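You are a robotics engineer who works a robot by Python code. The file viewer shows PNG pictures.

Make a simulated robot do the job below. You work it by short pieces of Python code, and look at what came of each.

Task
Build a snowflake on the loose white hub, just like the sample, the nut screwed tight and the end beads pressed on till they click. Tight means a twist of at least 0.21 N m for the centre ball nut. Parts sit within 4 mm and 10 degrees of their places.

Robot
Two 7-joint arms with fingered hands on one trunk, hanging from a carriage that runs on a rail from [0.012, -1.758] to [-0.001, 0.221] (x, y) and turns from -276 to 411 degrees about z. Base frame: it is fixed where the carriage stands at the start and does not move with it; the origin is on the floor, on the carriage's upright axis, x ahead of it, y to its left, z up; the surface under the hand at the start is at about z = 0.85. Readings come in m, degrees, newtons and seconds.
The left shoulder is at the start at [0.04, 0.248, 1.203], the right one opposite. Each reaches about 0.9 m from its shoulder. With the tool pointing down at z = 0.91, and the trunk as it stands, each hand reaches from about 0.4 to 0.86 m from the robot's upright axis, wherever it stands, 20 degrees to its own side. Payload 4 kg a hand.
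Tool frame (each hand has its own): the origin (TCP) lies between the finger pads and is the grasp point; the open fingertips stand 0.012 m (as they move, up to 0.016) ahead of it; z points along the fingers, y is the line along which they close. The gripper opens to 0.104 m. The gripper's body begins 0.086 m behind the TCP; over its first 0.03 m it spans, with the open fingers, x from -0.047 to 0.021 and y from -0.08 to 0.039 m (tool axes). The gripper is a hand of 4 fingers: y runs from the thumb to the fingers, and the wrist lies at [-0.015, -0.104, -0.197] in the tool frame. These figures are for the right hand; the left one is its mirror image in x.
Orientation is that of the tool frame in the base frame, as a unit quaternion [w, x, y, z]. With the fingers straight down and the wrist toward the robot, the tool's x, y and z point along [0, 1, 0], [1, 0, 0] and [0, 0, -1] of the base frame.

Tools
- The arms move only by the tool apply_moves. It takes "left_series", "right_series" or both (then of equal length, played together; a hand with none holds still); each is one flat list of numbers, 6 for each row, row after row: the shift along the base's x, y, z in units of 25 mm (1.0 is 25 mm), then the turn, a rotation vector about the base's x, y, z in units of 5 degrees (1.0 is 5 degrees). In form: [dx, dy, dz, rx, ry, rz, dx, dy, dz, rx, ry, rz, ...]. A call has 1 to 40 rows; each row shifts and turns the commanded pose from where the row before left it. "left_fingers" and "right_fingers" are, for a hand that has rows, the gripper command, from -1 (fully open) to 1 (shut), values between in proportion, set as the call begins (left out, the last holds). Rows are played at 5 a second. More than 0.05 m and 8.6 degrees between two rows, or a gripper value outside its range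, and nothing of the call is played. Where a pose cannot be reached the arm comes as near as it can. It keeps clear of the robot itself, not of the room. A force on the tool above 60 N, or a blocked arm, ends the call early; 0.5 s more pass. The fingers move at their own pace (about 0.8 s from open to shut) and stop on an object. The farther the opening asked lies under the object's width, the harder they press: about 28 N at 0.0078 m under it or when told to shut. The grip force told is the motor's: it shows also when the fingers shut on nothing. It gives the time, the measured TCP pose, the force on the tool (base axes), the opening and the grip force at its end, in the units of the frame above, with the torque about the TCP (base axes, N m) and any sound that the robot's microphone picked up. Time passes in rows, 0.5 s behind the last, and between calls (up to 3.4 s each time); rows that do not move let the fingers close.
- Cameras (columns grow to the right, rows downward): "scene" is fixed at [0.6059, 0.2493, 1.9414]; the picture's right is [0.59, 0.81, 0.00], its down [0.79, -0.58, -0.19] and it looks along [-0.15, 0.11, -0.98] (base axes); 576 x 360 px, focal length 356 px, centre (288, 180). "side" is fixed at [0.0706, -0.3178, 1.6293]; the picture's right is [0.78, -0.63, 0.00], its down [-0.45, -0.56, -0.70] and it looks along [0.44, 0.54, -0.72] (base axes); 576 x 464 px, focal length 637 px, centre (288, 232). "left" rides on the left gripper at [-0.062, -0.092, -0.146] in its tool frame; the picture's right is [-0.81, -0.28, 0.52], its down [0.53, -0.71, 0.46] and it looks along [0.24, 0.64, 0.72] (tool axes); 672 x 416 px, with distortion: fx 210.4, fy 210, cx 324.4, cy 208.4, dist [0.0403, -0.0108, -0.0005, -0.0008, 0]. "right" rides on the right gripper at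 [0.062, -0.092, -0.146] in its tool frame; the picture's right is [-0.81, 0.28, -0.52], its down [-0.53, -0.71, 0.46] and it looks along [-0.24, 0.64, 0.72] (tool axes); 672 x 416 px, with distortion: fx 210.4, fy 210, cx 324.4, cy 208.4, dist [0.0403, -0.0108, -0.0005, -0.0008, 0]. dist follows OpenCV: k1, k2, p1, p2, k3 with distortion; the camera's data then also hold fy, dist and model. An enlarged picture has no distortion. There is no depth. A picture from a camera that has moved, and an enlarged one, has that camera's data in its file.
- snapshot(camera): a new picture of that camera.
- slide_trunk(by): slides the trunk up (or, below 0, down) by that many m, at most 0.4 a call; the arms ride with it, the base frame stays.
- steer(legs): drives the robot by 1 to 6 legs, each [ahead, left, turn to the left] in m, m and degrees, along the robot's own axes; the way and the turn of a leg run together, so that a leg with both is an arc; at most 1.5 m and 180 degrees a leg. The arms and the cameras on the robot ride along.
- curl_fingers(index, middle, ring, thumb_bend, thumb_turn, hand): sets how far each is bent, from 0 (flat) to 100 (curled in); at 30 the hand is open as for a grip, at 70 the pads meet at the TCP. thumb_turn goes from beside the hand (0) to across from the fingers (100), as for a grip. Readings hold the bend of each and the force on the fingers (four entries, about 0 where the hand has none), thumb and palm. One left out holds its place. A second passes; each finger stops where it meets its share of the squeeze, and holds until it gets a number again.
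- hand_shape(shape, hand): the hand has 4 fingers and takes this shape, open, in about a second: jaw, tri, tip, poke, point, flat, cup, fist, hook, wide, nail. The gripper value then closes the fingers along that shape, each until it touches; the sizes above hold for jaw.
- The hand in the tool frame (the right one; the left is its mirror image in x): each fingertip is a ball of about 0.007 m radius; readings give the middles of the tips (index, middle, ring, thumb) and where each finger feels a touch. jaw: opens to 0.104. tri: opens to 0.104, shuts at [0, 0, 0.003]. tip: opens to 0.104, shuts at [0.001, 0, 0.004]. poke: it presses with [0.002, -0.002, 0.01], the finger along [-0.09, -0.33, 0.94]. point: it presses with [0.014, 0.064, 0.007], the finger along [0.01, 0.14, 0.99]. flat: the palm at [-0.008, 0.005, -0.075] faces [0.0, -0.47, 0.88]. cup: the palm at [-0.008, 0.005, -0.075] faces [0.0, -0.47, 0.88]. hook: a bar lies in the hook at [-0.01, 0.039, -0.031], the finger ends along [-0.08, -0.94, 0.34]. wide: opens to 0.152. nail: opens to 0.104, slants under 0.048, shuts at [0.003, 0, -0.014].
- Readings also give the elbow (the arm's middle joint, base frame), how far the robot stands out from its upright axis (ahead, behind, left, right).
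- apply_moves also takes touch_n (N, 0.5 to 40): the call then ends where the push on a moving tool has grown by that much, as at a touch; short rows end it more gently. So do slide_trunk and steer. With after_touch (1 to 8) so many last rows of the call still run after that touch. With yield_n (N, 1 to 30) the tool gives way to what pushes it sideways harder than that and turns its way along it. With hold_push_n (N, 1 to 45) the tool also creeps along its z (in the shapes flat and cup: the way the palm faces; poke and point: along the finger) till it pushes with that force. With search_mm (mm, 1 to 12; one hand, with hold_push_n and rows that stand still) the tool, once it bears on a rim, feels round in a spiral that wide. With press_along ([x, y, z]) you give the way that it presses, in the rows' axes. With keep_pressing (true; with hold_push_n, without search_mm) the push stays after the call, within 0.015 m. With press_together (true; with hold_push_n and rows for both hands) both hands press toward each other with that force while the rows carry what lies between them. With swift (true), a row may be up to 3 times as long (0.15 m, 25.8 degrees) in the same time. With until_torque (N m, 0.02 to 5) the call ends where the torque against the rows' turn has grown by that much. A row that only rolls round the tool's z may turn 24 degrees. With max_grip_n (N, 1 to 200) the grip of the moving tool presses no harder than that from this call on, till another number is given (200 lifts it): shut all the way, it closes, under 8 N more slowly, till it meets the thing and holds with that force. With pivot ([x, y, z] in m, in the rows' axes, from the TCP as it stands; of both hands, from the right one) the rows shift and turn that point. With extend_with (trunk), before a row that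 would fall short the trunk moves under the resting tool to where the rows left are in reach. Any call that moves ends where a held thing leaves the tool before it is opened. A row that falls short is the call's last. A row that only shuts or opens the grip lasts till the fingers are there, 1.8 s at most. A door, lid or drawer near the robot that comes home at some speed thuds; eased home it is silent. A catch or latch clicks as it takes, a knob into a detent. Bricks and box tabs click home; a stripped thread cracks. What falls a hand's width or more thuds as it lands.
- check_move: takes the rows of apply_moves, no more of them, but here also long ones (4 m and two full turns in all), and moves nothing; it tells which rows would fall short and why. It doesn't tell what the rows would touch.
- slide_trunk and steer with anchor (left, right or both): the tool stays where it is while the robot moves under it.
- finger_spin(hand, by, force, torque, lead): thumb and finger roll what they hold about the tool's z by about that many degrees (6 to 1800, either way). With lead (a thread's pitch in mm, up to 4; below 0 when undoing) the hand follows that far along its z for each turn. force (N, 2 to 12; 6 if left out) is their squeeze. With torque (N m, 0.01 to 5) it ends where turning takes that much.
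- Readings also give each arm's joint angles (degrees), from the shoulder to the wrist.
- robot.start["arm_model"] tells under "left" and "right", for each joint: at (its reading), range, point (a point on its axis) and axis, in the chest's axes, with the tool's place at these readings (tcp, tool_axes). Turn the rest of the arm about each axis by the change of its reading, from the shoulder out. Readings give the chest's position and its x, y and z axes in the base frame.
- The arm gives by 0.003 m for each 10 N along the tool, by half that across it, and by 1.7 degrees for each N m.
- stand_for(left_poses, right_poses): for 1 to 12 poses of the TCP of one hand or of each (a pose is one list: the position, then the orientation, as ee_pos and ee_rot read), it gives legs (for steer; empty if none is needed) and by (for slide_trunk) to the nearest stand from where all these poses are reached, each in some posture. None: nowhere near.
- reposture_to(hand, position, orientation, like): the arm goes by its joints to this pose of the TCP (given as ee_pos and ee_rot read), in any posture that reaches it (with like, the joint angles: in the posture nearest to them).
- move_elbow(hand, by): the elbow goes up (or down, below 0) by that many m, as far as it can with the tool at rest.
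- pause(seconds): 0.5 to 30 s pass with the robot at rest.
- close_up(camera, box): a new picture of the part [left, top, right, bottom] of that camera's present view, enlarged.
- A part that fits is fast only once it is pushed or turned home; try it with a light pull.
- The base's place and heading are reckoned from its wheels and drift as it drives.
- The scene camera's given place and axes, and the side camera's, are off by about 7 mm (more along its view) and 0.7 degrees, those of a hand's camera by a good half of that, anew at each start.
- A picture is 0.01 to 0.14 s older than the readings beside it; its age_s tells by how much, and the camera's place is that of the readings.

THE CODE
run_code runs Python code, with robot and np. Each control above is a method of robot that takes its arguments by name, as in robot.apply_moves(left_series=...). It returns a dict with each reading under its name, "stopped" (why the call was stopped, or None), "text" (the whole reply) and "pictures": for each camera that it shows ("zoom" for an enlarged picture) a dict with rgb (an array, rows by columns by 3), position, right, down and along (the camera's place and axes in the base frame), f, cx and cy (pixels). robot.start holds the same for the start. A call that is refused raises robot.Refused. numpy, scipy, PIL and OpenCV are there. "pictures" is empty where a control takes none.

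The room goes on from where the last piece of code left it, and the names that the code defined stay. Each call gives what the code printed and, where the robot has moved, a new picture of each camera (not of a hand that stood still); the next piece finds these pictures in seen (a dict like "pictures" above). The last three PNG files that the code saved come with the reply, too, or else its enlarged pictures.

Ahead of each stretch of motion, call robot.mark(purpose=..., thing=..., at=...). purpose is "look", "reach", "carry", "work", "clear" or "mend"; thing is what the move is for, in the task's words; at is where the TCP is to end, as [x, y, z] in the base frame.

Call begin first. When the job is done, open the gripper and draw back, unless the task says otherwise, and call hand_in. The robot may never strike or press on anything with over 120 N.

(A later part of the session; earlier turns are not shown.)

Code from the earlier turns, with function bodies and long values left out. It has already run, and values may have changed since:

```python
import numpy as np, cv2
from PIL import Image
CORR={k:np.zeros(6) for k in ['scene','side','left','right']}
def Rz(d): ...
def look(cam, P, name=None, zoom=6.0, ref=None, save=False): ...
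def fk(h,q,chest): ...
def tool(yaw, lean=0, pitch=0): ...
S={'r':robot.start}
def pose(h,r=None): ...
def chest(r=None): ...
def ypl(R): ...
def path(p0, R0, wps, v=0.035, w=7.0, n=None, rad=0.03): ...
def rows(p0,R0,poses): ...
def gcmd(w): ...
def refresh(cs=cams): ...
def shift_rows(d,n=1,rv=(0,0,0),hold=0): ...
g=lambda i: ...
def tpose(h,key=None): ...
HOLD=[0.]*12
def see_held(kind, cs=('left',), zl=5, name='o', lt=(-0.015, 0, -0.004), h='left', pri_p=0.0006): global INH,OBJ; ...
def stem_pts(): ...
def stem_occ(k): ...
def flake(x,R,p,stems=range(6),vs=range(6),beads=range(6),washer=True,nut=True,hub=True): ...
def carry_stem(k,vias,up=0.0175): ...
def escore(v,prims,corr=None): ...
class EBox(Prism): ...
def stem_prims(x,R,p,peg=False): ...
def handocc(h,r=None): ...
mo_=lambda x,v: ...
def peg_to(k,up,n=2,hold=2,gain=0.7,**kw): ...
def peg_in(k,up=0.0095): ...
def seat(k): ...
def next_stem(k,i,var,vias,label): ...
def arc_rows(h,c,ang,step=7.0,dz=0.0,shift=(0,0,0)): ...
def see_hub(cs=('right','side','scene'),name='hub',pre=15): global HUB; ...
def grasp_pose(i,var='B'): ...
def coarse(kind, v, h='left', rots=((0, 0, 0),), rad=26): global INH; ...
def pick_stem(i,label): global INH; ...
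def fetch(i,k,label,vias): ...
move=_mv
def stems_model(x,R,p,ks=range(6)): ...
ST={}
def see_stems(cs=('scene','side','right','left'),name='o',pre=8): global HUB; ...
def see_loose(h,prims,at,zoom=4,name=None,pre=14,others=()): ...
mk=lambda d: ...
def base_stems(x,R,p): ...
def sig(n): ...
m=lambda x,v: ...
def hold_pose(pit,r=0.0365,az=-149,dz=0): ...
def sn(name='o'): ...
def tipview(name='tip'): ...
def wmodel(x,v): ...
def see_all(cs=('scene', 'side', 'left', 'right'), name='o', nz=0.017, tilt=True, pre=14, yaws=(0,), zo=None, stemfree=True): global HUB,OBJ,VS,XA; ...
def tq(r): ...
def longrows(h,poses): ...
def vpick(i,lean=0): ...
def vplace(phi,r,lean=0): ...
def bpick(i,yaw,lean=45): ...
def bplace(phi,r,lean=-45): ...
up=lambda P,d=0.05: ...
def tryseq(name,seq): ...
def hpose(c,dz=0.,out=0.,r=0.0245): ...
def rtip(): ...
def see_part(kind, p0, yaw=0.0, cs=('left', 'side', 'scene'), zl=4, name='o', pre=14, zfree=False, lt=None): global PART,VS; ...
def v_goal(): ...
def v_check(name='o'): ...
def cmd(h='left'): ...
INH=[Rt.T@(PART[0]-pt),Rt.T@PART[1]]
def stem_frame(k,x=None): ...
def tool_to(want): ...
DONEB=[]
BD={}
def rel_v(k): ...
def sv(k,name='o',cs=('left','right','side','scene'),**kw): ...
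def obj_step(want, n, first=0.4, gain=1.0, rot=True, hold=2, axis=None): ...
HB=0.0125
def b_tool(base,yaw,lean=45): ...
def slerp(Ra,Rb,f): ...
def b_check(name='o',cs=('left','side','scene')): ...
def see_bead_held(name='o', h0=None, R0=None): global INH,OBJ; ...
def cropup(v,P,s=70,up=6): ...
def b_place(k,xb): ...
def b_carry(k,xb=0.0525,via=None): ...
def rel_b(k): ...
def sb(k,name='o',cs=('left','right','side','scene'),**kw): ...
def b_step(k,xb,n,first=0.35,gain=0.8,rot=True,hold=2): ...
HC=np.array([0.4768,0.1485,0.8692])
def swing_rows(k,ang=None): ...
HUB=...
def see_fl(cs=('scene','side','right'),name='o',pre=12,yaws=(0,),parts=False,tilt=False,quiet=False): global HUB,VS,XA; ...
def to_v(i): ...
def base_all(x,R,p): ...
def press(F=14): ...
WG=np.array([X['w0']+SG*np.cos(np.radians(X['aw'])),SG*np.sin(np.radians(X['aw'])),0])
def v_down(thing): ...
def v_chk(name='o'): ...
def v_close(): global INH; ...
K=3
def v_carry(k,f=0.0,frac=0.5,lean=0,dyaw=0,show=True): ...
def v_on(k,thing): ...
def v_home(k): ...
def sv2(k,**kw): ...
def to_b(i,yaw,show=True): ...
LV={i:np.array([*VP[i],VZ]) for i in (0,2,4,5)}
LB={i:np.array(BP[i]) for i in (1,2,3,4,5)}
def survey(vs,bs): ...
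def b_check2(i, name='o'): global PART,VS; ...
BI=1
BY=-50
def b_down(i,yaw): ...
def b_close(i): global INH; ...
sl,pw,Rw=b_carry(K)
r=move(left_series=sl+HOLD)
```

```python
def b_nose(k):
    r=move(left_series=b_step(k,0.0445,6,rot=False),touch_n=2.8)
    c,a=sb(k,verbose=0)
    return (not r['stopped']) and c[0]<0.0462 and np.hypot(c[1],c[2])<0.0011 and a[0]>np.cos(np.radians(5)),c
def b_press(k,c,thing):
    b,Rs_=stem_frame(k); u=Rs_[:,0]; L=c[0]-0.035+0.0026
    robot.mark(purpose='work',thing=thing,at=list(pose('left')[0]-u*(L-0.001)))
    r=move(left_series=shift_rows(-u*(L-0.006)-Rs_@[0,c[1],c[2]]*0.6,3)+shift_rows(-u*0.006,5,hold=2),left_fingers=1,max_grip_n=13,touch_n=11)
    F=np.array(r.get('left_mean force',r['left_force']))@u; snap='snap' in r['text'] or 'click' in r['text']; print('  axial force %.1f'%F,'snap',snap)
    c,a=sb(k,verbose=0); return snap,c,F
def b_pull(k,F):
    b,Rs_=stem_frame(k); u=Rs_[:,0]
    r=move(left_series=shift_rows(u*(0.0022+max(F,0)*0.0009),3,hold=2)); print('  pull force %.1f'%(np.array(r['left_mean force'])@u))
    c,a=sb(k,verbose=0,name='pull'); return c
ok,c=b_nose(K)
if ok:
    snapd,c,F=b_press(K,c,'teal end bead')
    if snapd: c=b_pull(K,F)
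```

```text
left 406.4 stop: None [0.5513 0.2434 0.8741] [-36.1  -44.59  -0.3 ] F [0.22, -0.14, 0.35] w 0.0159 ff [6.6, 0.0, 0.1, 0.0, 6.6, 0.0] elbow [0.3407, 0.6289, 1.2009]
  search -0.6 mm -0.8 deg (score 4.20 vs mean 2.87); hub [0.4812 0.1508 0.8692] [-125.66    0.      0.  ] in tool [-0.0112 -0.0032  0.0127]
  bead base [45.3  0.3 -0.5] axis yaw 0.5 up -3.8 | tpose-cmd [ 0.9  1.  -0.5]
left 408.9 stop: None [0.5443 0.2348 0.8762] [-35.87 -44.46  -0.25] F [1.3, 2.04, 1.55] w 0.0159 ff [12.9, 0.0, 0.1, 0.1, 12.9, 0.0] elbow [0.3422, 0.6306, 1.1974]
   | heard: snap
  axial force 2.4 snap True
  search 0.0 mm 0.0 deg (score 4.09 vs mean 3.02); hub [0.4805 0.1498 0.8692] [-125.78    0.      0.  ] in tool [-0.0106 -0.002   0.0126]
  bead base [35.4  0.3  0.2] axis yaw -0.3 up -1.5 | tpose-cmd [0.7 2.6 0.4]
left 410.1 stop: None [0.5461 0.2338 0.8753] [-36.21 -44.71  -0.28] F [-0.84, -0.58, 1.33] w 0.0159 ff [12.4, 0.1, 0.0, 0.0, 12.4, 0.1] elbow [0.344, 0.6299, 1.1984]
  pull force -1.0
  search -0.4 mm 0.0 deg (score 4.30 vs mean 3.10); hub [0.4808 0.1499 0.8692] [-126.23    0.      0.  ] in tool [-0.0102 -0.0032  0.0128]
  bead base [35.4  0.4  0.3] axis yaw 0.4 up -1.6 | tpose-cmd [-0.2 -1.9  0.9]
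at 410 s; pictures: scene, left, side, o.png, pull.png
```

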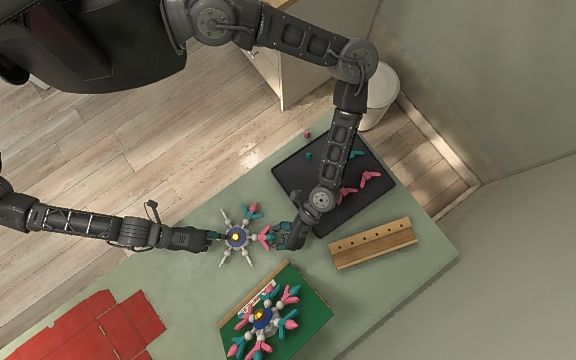

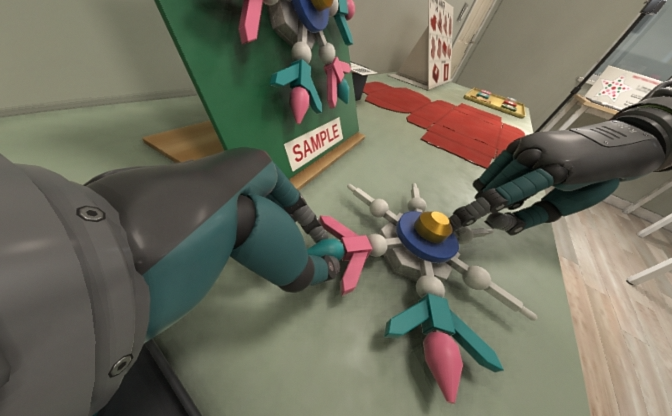

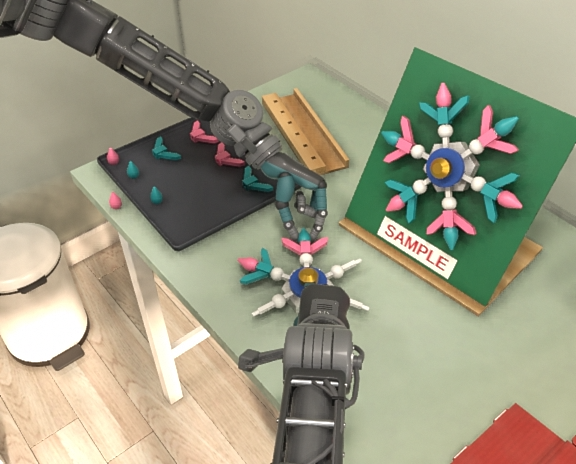

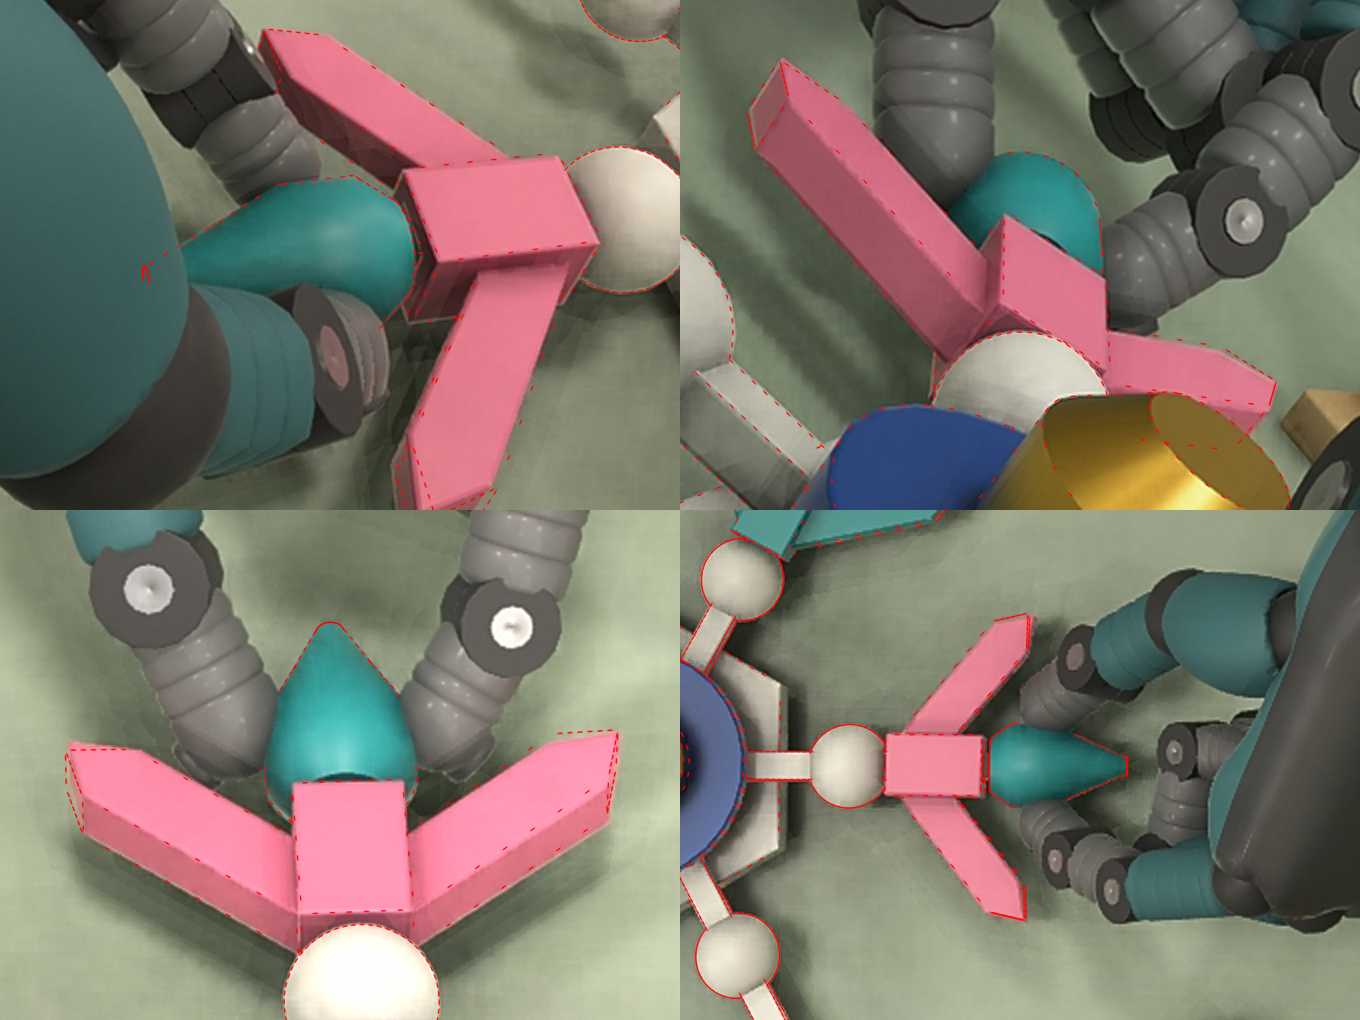

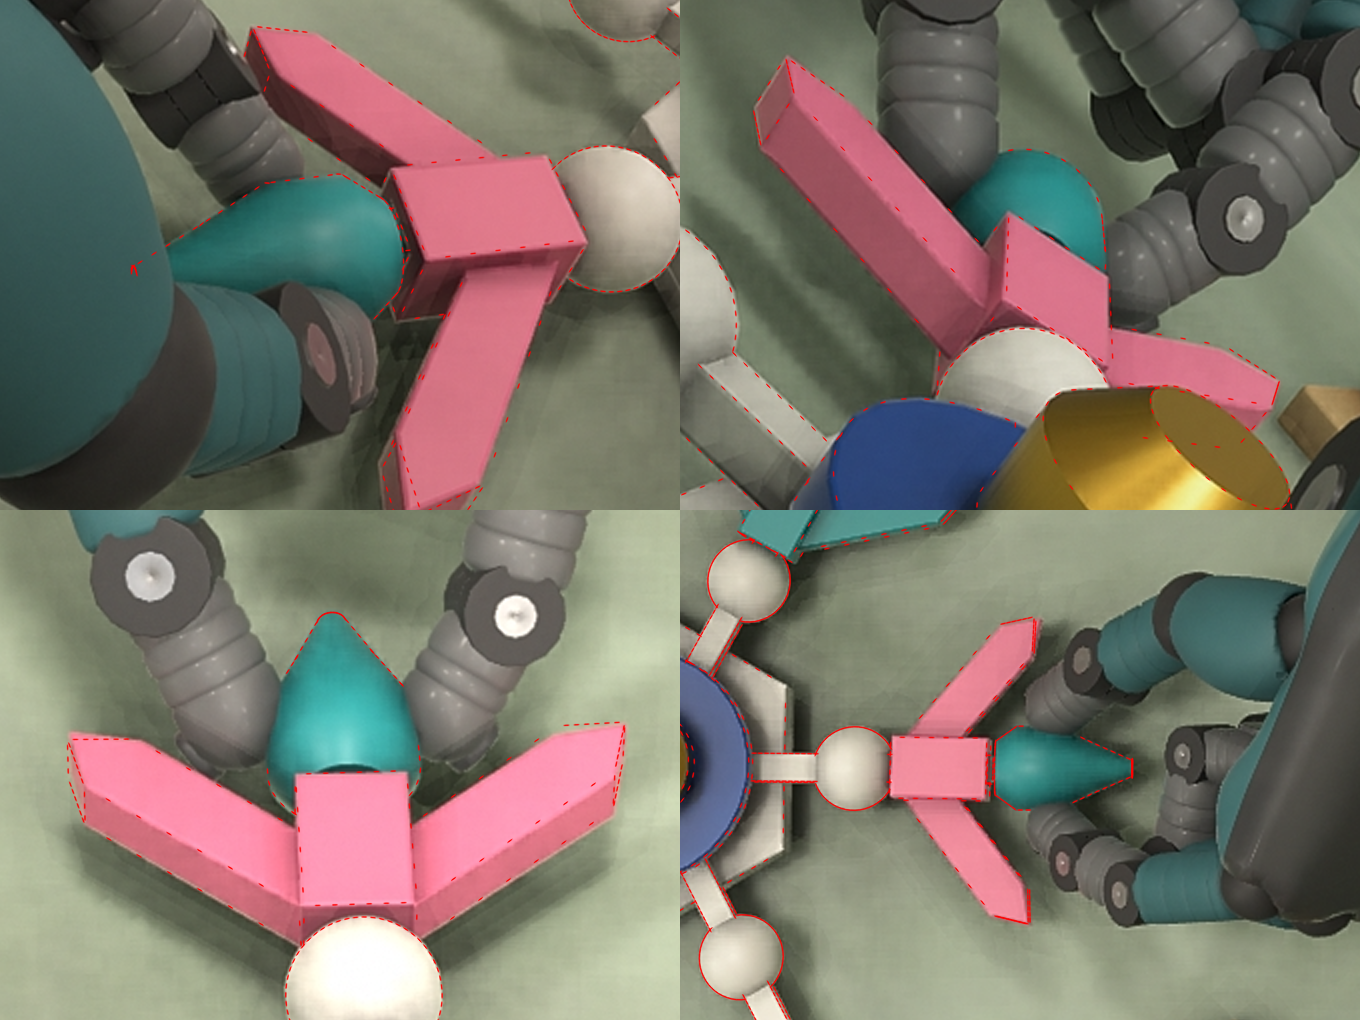

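```python
DONEB.append(K); BD[K]=c[0]
def do_swing(k):
    global HUB
    k_,ang,end=swing_rows(k)
    res=robot.check_move(**k_); t=res['text'].split('\n')[0]; print(t[:200])
    if not t.startswith('every row'): return False
    robot.mark(purpose='work',thing='hub',at=list(end))
    r=move(max_grip_n=10,**k_); print(r['left_joint angles'],r.get('left_touch'))
    HUB=[HC.copy(),Rz(ang)@HUB[1]]; return True
def to_v(i,f2=0.55,show=True):
    pv,Rv=vpick(i); p0=cmd(); R0=pose('left')[1]; z=R0[:,2]
    w1=p0-z*0.028+[0,0,0.008]; w3=pv+[0,0,0.035]
    w2=np.r_[(w1[:2]*0.55+w3[:2]*0.45)+[0.015,0],0.935]
    poses=list(path(p0,R0,[(w1,R0),(w2,slerp(R0,Rv,f2)),(w3,Rv)],v=0.034,w=8.0,rad=0.02)); sl=HOLD[:6]+rows(p0,R0,poses)
    pw=np.array([0.535,0.273,0.878]); Rw=tool(18.5); u=Rz(55)[:,0]; a=pv+[0,0,0.038]; b=pw+u*0.036+[0,0,0.024]
    rest=[(pv,Rv),(a,Rv),(a*.75+b*.25,slerp(Rv,Rw,0.07)),((a+b)/2,slerp(Rv,Rw,0.15)),(a*.25+b*.75,slerp(Rv,Rw,0.5)),(b,slerp(Rv,Rw,0.87)),(pw,Rw),(pw-u*0.043,Rw)]
    t=robot.check_move(left_series=rows(p0,R0,poses+rest))['text'].split('\n')[0]
    if show: print('V',i,len(sl)//6,t[:170])
    return sl,pv,t.startswith('every row')
if do_swing(K):
    see_fl(cs=('scene','side','right','left'),parts=True,yaws=(0,-3,3))
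    to_v(0)
```

```text
swing 62.2 13
every row is in reach
left 414.3 stop: None [0.4336 0.2456 0.8728] [ 26.2  -44.78   0.1 ] F [-0.12, 0.44, 0.64] w 0.0148 ff [5.4, 0.0, 0.0, 0.1, 5.1, 0.1] elbow [0.2719, 0.6512, 1.1572]
right 414.3 stop: None [0.4279 0.075  0.8836] [ 43.27   0.01 -12.76] F [-0.2, 0.13, 0.32] w 0.0959 ff [0.0, 0.0, 0.0, 0.1, 0.0, 0.0] elbow [0.0765, -0.2645, 1.1326]
[2.6, 63.7, -64.8, 127.4, 146.5, 66.6, -20.9] [[-0.001, 0.0084, 0.0037], None, None, [-0.0005, -0.011, 0.0028]]
  hub [0.4813 0.1495 0.8692] [-63.41   0.     0.  ] 
  yaw [-1.3  0.1 -1.8  0.1  1.   0.7] droop [-3.3 -1.3  0.4  2.1  0.4 -0.9] lift [-0.1  0.4  0.1 -0.1 -0.1  0.3]
  V {4: np.float64(21.5), 3: np.float64(21.7)} bead {4: np.float64(35.0), 3: np.float64(35.0)}
V 0 14 left hand would fall short: row 18, 19, 20, 21 (row 18: joint 2, 5 at its end (1 is at the shoulder); short by 0.019 m and 11.0 degrees; another posture of the arm reache
at 414 s; pictures: scene, right, left, side, o.png
```

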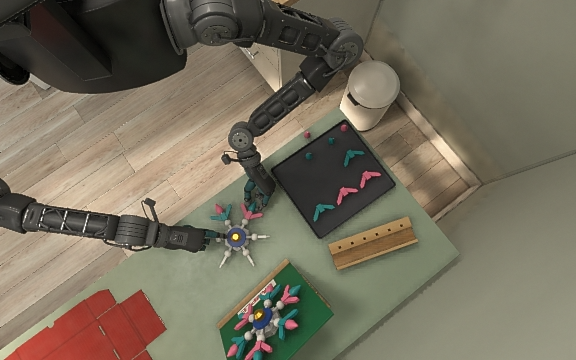

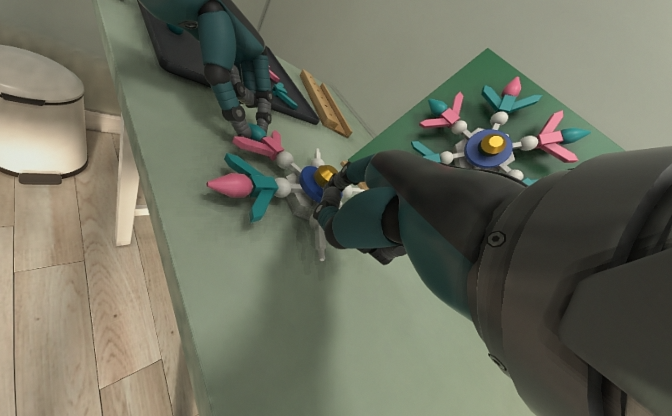

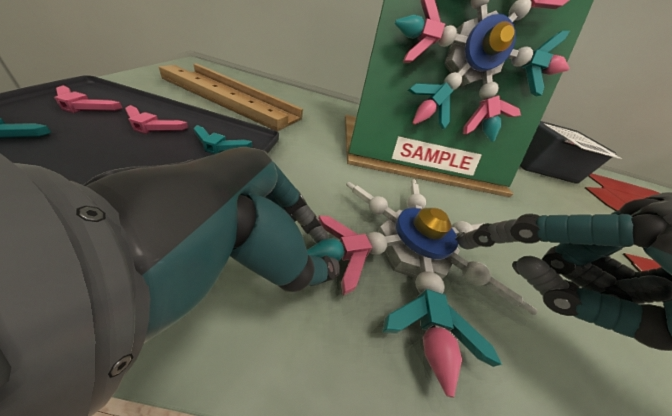

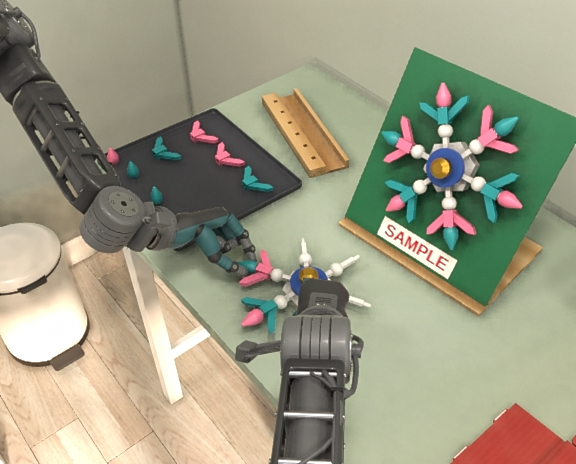

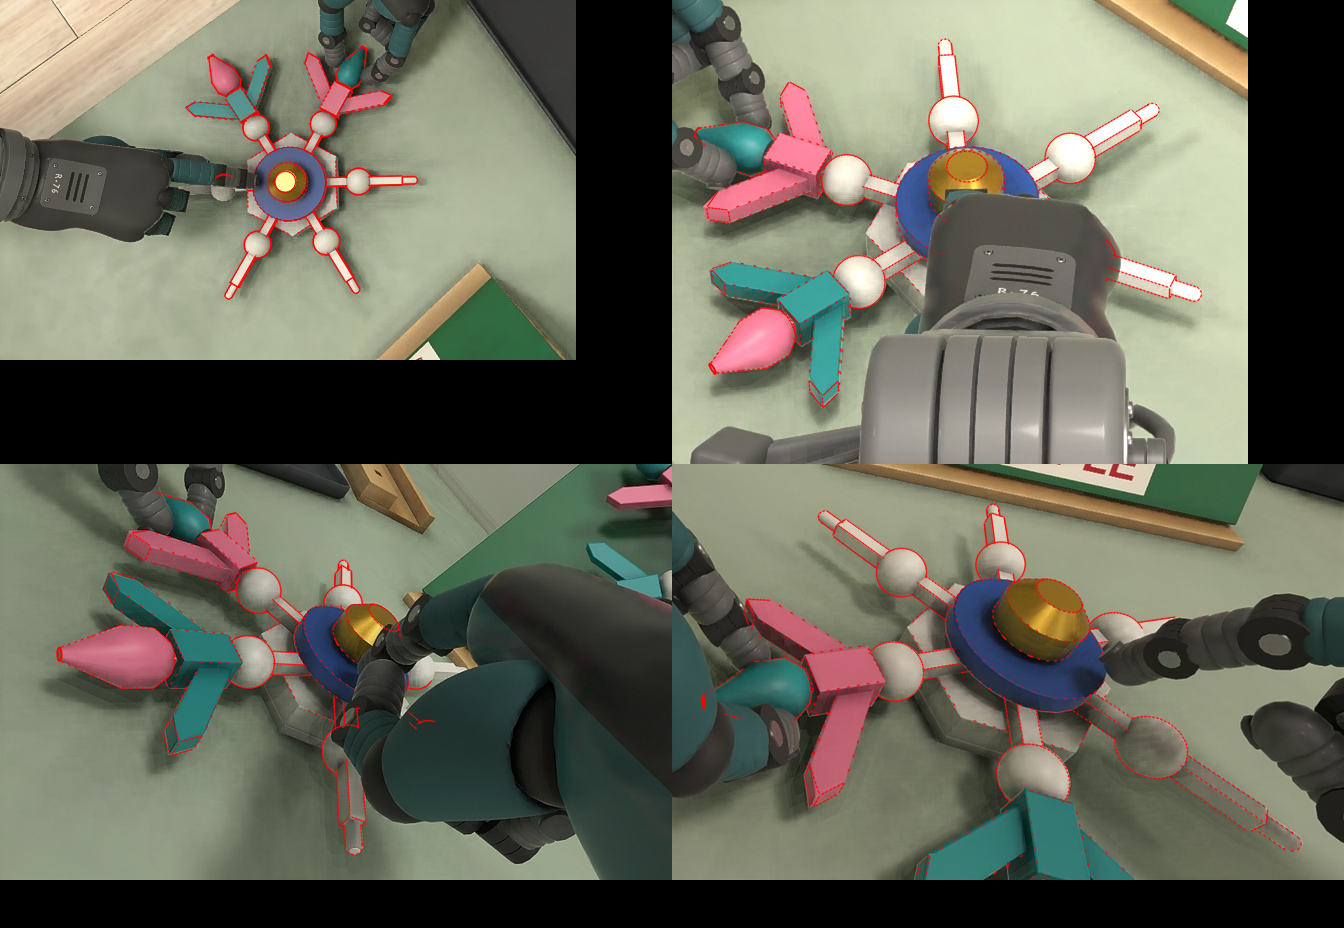

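```python
for k_ in range(6): ST['ap%d'%k_]=-0.5; ST['u%d'%k_]=0.
ST.update(ay0=-0.6,ay1=0.4,ay2=-1.3,ay3=0.3,ay4=1.5,ay5=1.1)
def to_v(i,yaw2=-20,lean2=-30,fr=0.5,show=True):
    pv,Rv=vpick(i); p0=cmd(); R0=pose('left')[1]; z=R0[:,2]
    w1=p0-z*0.028+[0,0,0.008]; w3=pv+[0,0,0.035]
    w2=np.r_[(w1[:2]*(1-fr)+w3[:2]*fr)+[0.015,0],0.935]
    poses=list(path(p0,R0,[(w1,R0),(w2,tool(yaw2,lean2)),(w3,Rv)],v=0.034,w=8.0,rad=0.02)); sl=HOLD[:6]+rows(p0,R0,poses)
    pw=np.array([0.535,0.273,0.878]); Rw=tool(18.5); u=Rz(55)[:,0]; a=pv+[0,0,0.038]; b=pw+u*0.036+[0,0,0.024]
    rest=[(pv,Rv),(a,Rv),(a*.75+b*.25,slerp(Rv,Rw,0.07)),((a+b)/2,slerp(Rv,Rw,0.15)),(a*.25+b*.75,slerp(Rv,Rw,0.5)),(b,slerp(Rv,Rw,0.87)),(pw,Rw),(pw-u*0.043,Rw)]
    t=robot.check_move(left_series=rows(p0,R0,poses+rest))['text'].split('\n')[0]
    if show: print('V',i,yaw2,lean2,fr,len(sl)//6,t[:110])
    return sl,pv,t.startswith('every row')
for y2,l2,fr in [(-20,-30,0.5),(-30,-35,0.55),(-35,-25,0.6),(-40,-35,0.65),(-45,-25,0.7)]: to_v(0,y2,l2,fr)
```

```text
V 0 -20 -30 0.5 15 left hand would fall short: row 19, 20, 21, 22 (row 19: joint 2, 5 at its end (1 is at the shoulder); short by
V 0 -30 -35 0.55 16 every row is in reach
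V 0 -35 -25 0.6 15 every row is in reach
V 0 -40 -35 0.65 17 every row is in reach
V 0 -45 -25 0.7 16 every row is in reach
at 414 s; pictures: scene, side
```

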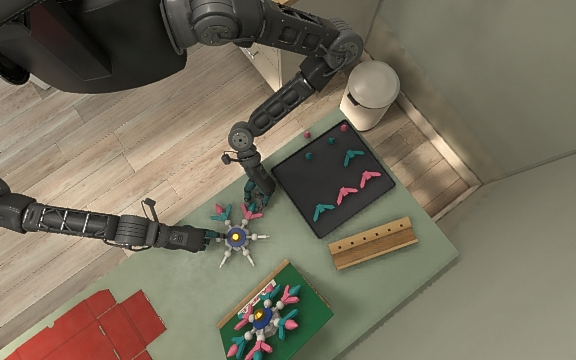

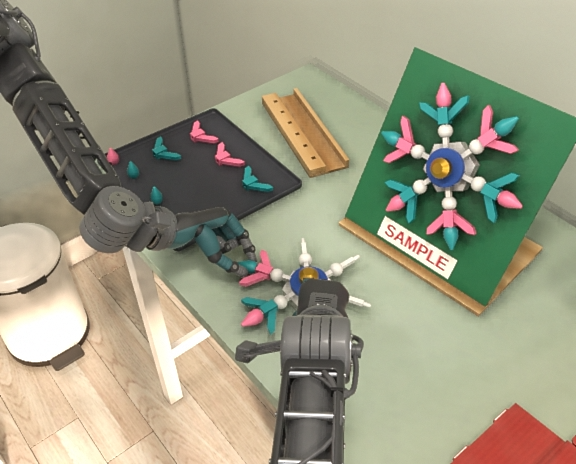

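```python
def go_v(i,thing,via=(-36,-28,0.6)):
    sl,pv,ok=to_v(i,*via)
    if not ok: return False
    robot.mark(purpose='reach',thing=thing,at=list(pv))
    r=move(left_series=sl+HOLD,left_fingers=gcmd(0.0235)); print(r['left_joint angles'])
    see_fl(parts=True,yaws=(0,),name='fl')
    press()
    see_part('v',LV[i],-1.36,name=None); print('tpose-cmd',tpose('left')[0]-cmd()); return True
VI=0; K=2
if go_v(VI,'teal V branch'): e=v_down('teal V branch')
```

```text
V 0 -36 -28 0.6 16 every row is in reach
left 418.8 stop: None [0.5721 0.4309 0.9023] [-40.82   0.26   0.01] F [0.6, 0.5, -0.03] w 0.022 ff [0.0, 0.0, 0.1, 0.0, 0.0, 0.1] elbow [0.371, 0.6262, 1.4057]
[-43.4, 117.1, -12.5, 110.0, 132.5, 9.6, -30.2]
  hub [0.4814 0.1484 0.8692] [-63.9   0.    0. ] 
  yaw [-1.   0.3 -1.5  0.5  1.2  0.8] droop [-0.9 -0.5 -0.2  0.1 -0.4 -0.5] lift [-0.3 -0.1  0.1  0.1 -0.2 -0.1]
  V {4: np.float64(21.5), 3: np.float64(21.6)} bead {4: np.float64(35.0), 3: np.float64(35.3)}
  holder tip r 0.0282 az -132.7 h 0.0290
right 420.6 stop: None [0.4344 0.0781 0.8681] [ 43.36   0.2  -14.67] F [-0.79, -1.15, 7.51] w 0.0 ff [10.5, 0.0, 0.1, 0.0, 0.0, 0.1] elbow [0.0738, -0.2598, 1.1242]
[[0.0141, 0.0673, 0.0016], None, None, None]
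 views: le:98/0.19 si:114/0.31 sc:88/0.31
  ox=559.85(0.15), oy=406.30(0.16), ao3=0.00(0.11)
  part [0.5599 0.4063 0.8631] -1.36 tool err [-0.0004 -0.0006 -0.0006]
tpose-cmd [ 0.0004 -0.0011  0.    ]
left 423.5 stop: None [0.574  0.4344 0.8694] [-40.82   0.26   0.01] F [0.04, 0.01, 0.16] w 0.022 ff [0.0, 0.0, 0.0, 0.0, 0.0, 0.0] elbow [0.3773, 0.6237, 1.3772]
 views: le:123/0.32 si:114/0.34 sc:88/0.3
  ox=559.81(0.15), oy=406.27(0.16), ao3=-0.01(0.11)
  part [0.5598 0.4063 0.8631] -1.37 tool err [ 0.0004  0.0003 -0.0004]
  wing point in tool [-5.3  1.2  5.9] tpose-cmd [2.3 3.7 1.2]
at 424 s; pictures: scene, right, left, side, fl.png, o.png
```

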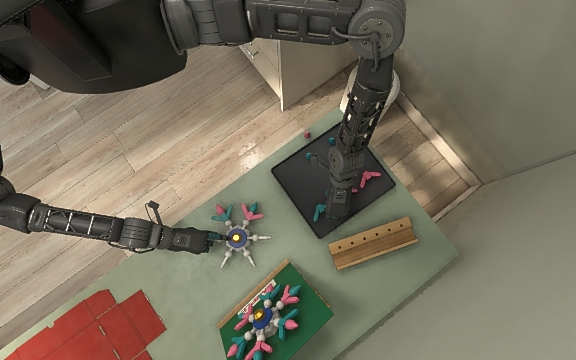

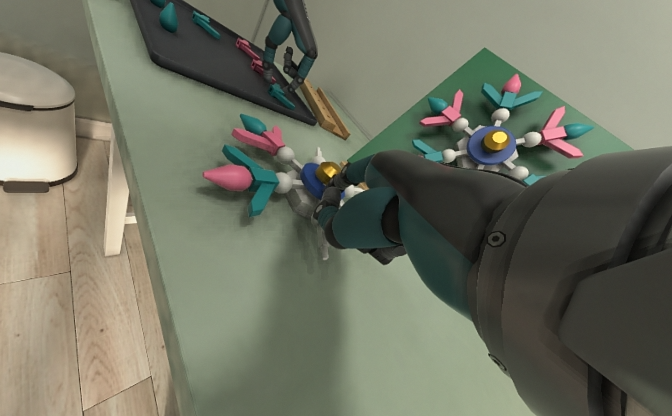

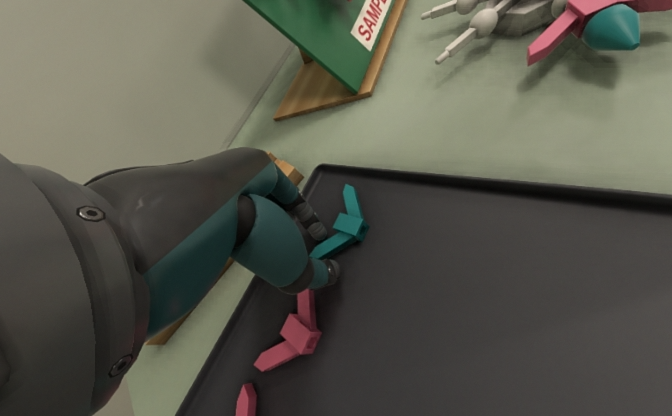

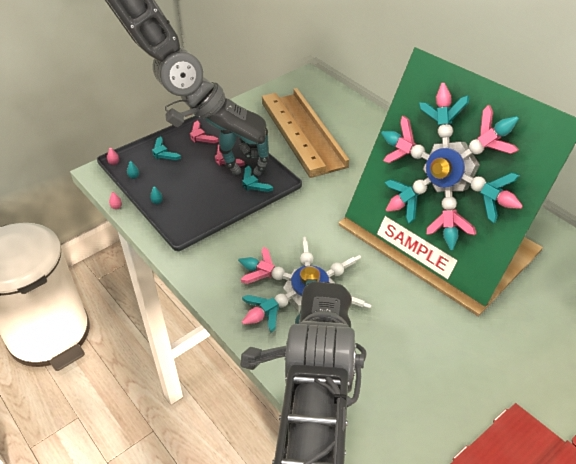

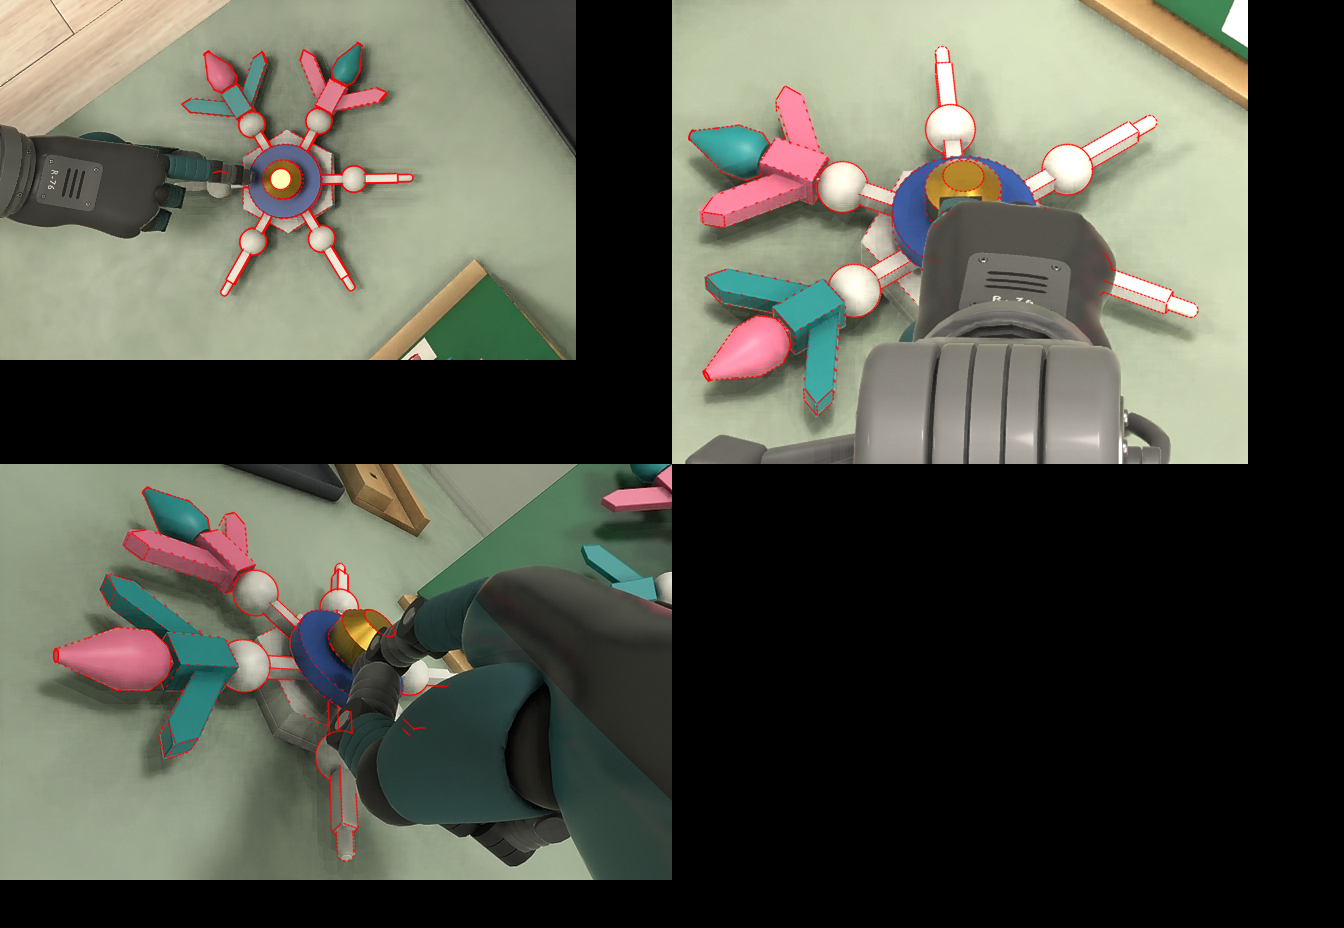

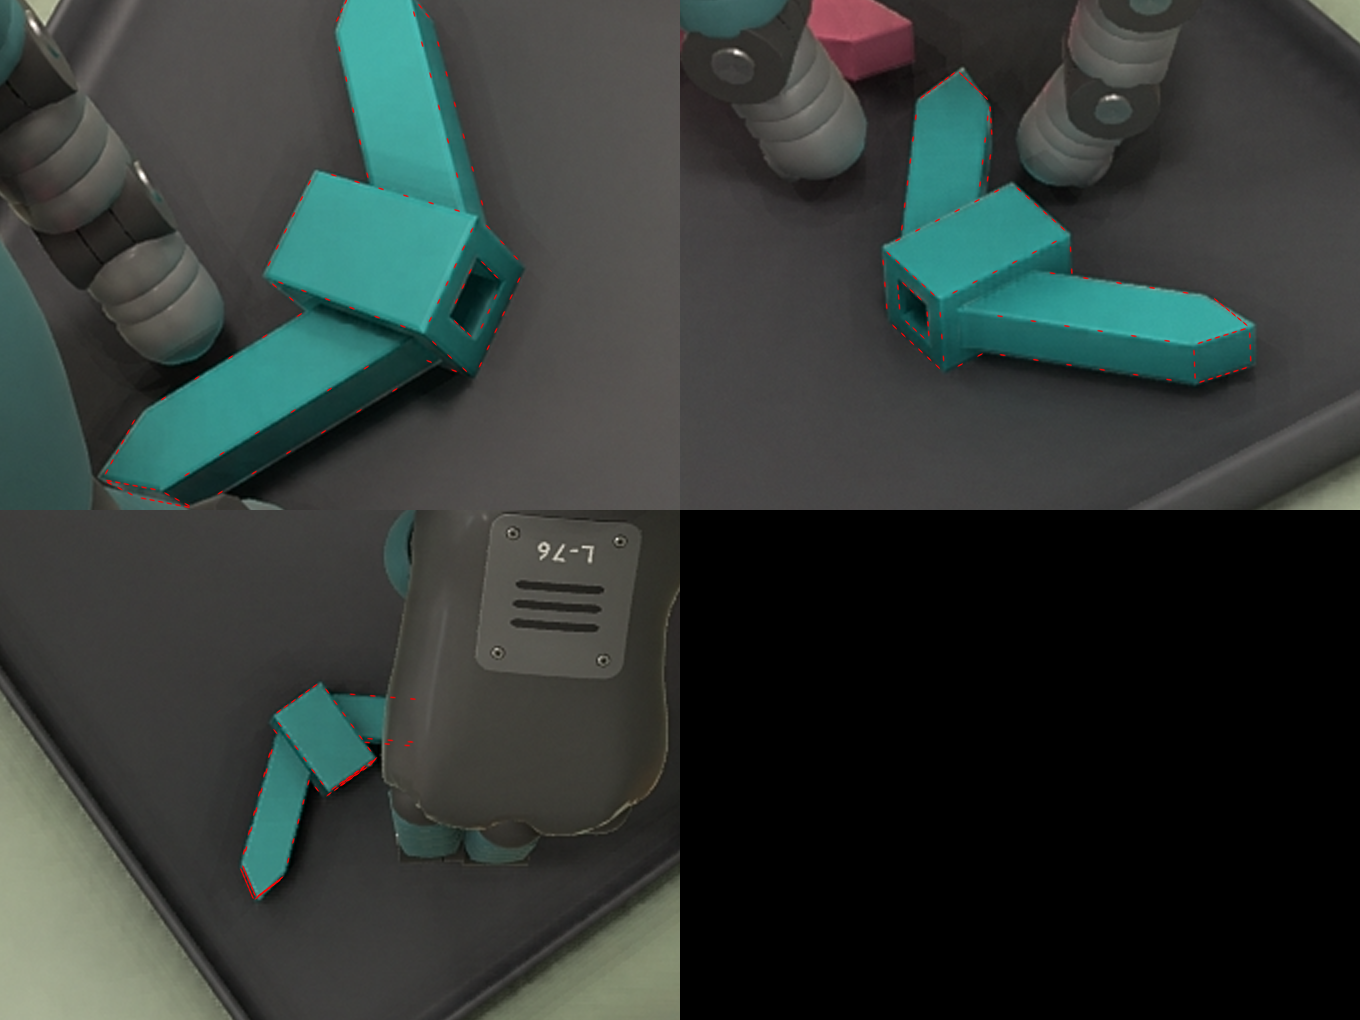

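```python
def v_fix(e):
    pt,Rt=tpose('left'); d=Rt@((e-np.array([0.0003,0.0002,0.0040]))*[0.65,0.5,0.75])
    r=move(left_series=shift_rows(d,1,hold=2)); return v_chk(None)
def v_close(F=16):
    global INH
    pt,Rt=tpose('left'); INH=[Rt.T@(PART[0]-pt),Rt.T@PART[1]]
    e=Rt.T@(PART[0]+PART[1]@WG-pt); INH[0][1]-=e[1]*0.8
    r=move(left_series=[0.]*18,left_fingers=1,max_grip_n=F); print(r.get('left_touch'))
    refresh(['left']); CORR.pop('tleft',None); p,R=pose('left'); vl=look('left',p+R@INH[0],zoom=3.5); coarse('v',vl,rots=((0,0,0),(-4,0,0),(4,0,0)))
    see_held('v',zl=3.5,lt=(0.003,0,0),pri_p=0.0015,name='held')
e=v_fix(e)
if abs(e[0])<0.004 and 0.0028<e[2]<0.0052:
    v_close(); del LV[VI]
    see_fl(yaws=(0,-2,2),name=None); rtip()
    for f_ in (0.3,0.15,0.0): v_carry(K,f_,0.5)
```

```text
left 424.5 stop: None [0.5714 0.4314 0.8673] [-40.82   0.26   0.01] F [0.06, -0.28, 0.1] w 0.022 ff [0.0, 0.0, 0.0, 0.1, 0.0, 0.0] elbow [0.3786, 0.6212, 1.3764]
 views: le:101/0.23 si:113/0.36 sc:80/0.31
  ox=559.83(0.15), oy=406.27(0.17), ao3=0.08(0.11)
  part [0.5598 0.4063 0.8631] -1.29 tool err [-0.0002 -0.001  -0.0003]
  wing point in tool [-0.   0.8  3.9] tpose-cmd [1.2 2.6 0.6]
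left 426.5 stop: None [0.5714 0.4315 0.8672] [-40.82   0.26   0.01] F [0.09, -0.16, 0.22] w 0.0057 ff [15.8, 0.1, 0.0, 0.0, 15.8, 0.0] elbow [0.3748, 0.623, 1.3776]
[[-0.002, 0.0054, 0.0043], None, None, [0.0006, -0.0061, 0.0034]]
  coarse [2.17 2.47 1.89] [-0.029   0.0047  0.0061] [-6.73  4.42 -1.86]
 views: le:97/0.27
  ox=554.38(0.26), oy=409.88(0.12), oz=864.32(0.42), ao1=1.51(0.30), ao2=0.23(0.28), ao3=-4.59(0.15)
  held: in tool [-0.0275  0.0013  0.0028] ypr [-11.2    4.88  -0.4 ]
  hub [0.4846 0.1499 0.8692] [-64.56   0.     0.  ] 
  yaw [-0.9  0.4 -1.3  0.6  1.2  0.8] droop [-0.6 -0.3 -0.5 -0.1 -0.3 -0.3] lift [-0.2 -0.1  0.1  0.1 -0.1 -0.2]
  holder tip r 0.0257 az -123.4 h 0.0183
0.3 0.5 0 0 13 left hand would fall short: row 6, 7, 8, 9, 10, 11, 12, 14, 15 (row 6: joint 2, 5 at its end (1 is at the shoulder); short by 0.01
0.15 0.5 0 0 14 left hand would fall short: row 6, 7, 8, 9, 10, 11, 12, 13, 15, 16 (row 6: joint 2, 5 at its end (1 is at the shoulder); short by 
0.0 0.5 0 0 15 left hand would fall short: row 7, 8, 9, 10, 11, 12, 13, 14, 16, 17 (row 7: joint 2, 5 at its end (1 is at the shoulder); short by
at 426 s; pictures: scene, right, left, side, held.png
```

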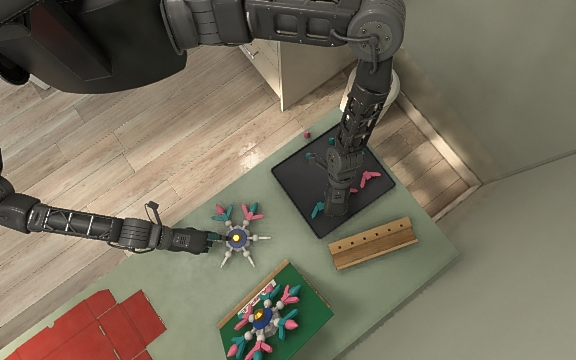

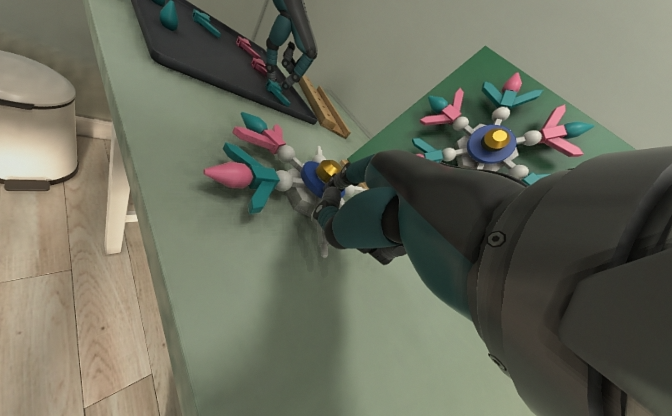

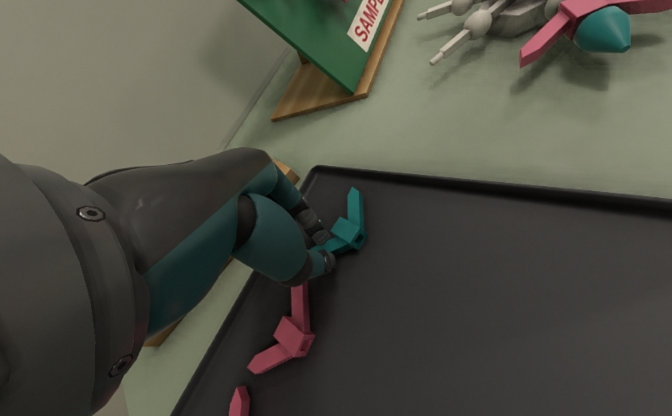

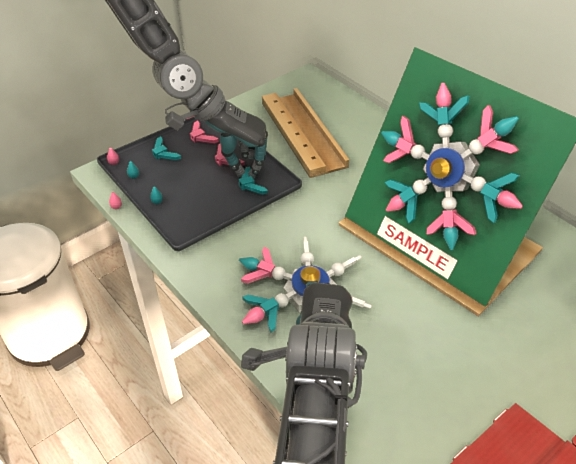

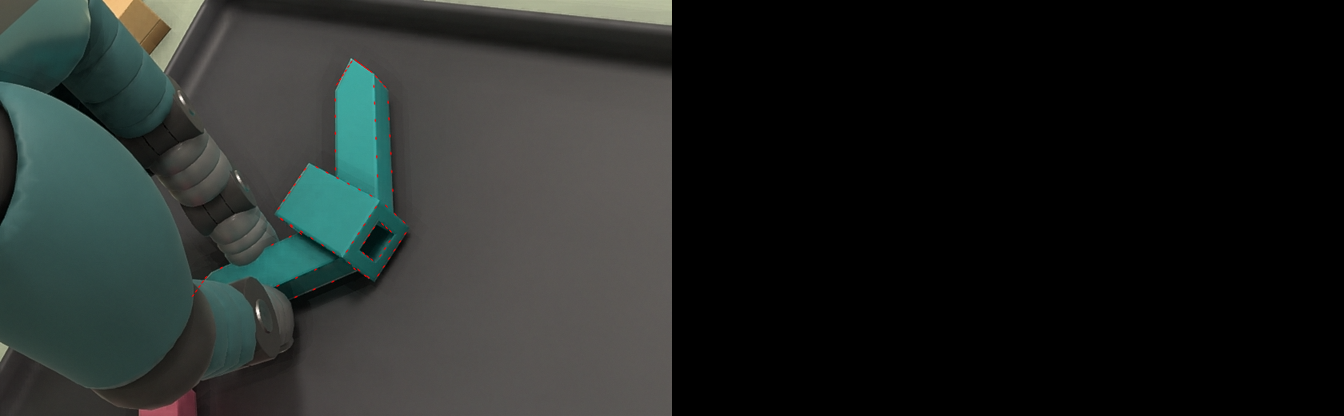

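```python
print(S['r']['left_joint angles'])
for f_,frac,lean,dyaw in [(0,0.7,0,0),(0,0.5,-10,0),(0,0.5,10,0),(0,0.4,0,-10),(0,0.5,-10,-10),(0,0.35,-15,0),(0,0.35,15,0),(0,0.5,0,-20)]:
    v_carry(K,f_,frac,lean,dyaw)
```

```text
[-54.9, 115.1, -4.1, 106.1, 131.0, 11.7, -30.5]
0 0.7 0 0 16 left hand would fall short: row 8, 9, 10, 11, 12, 13, 14, 15, 17, 18 (row 8: joint 2, 5 at its end (1 is at the shoulder); short b
0 0.5 -10 0 15 left hand would fall short: row 8, 9, 10, 11, 12, 13, 14, 16, 17 (row 8: joint 2, 5 at its end (1 is at the shoulder); short by 0.
0 0.5 10 0 15 left hand would fall short: row 6, 7, 8, 9, 10, 11, 12, 13, 14, 16, 17 (row 6: joint 2, 5 at its end (1 is at the shoulder); short
0 0.4 0 -10 16 left hand would fall short: row 8, 9, 10, 11, 12, 13, 14, 15, 17, 18 (row 8: joint 2, 5 at its end (1 is at the shoulder); short b
0 0.5 -10 -10 17 left hand would fall short: row 10, 11, 12, 13, 14, 15, 16, 18, 19 (row 10: joint 2, 5 at its end (1 is at the shoulder); short by
0 0.35 -15 0 16 left hand would fall short: row 9, 10, 11, 12, 13, 14, 15, 17, 18 (row 9: joint 2, 5 at its end (1 is at the shoulder); short by 0
0 0.35 15 0 15 left hand would fall short: row 5, 6, 7, 8, 9, 10, 11, 12, 13, 14, 16, 17 (row 5: joint 2, 5 at its end (1 is at the shoulder); sh
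0 0.5 0 -20 19 left hand would fall short: row 11, 12, 13, 14, 15, 16, 17, 18, 20, 21 (row 11: joint 2, 5 at its end (1 is at the shoulder); shor
at 426 s; pictures: scene, side
```

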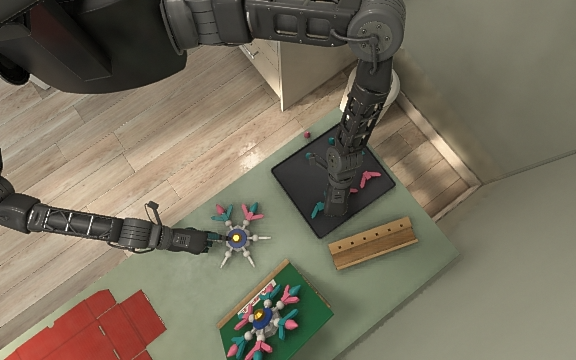

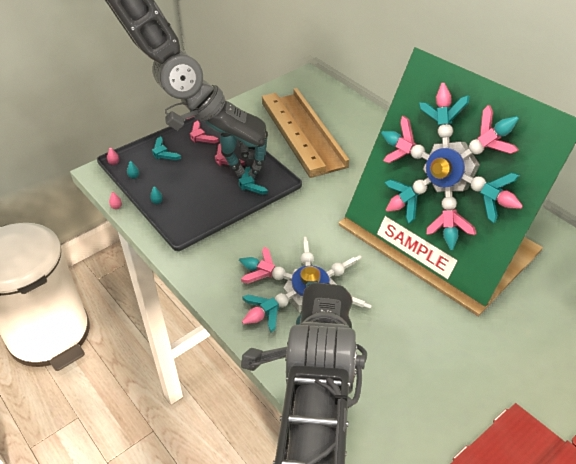

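```python
q=np.array(S['r']['left_joint angles']); out=fk('left',q,chest()); print([np.shape(o) for o in out])
print(out[0],pose('left')[0])
for o in out[2:]: print(np.round(o,3))
b,Rs_=stem_frame(K); u=Rs_[:,0]; pw,Rw=tool_to([b+u*0.0635,Rs_]); print(pw,ypl(Rw))
```

```text
[(3,), (3, 3), (7, 3), (7, 3)]
[0.5704 0.4307 0.8668] [0.5714 0.4315 0.8672]
[[0.11  0.343 1.323]
 [0.14  0.408 1.323]
 [0.207 0.474 1.347]
 [0.38  0.622 1.376]
 [0.435 0.599 1.276]
 [0.501 0.51  1.064]
 [0.526 0.488 1.02 ]]
[[-0.418 -0.908 -0.   ]
 [ 0.523 -0.241 -0.818]
 [-0.694 -0.677 -0.244]
 [-0.531  0.711 -0.461]
 [-0.275  0.371  0.887]
 [-0.256 -0.918  0.304]
 [-0.457  0.392  0.798]]
[0.54   0.2691 0.8778] [24.6   3.26 -4.47]
at 426 s; pictures: none, as the robot has not moved
```

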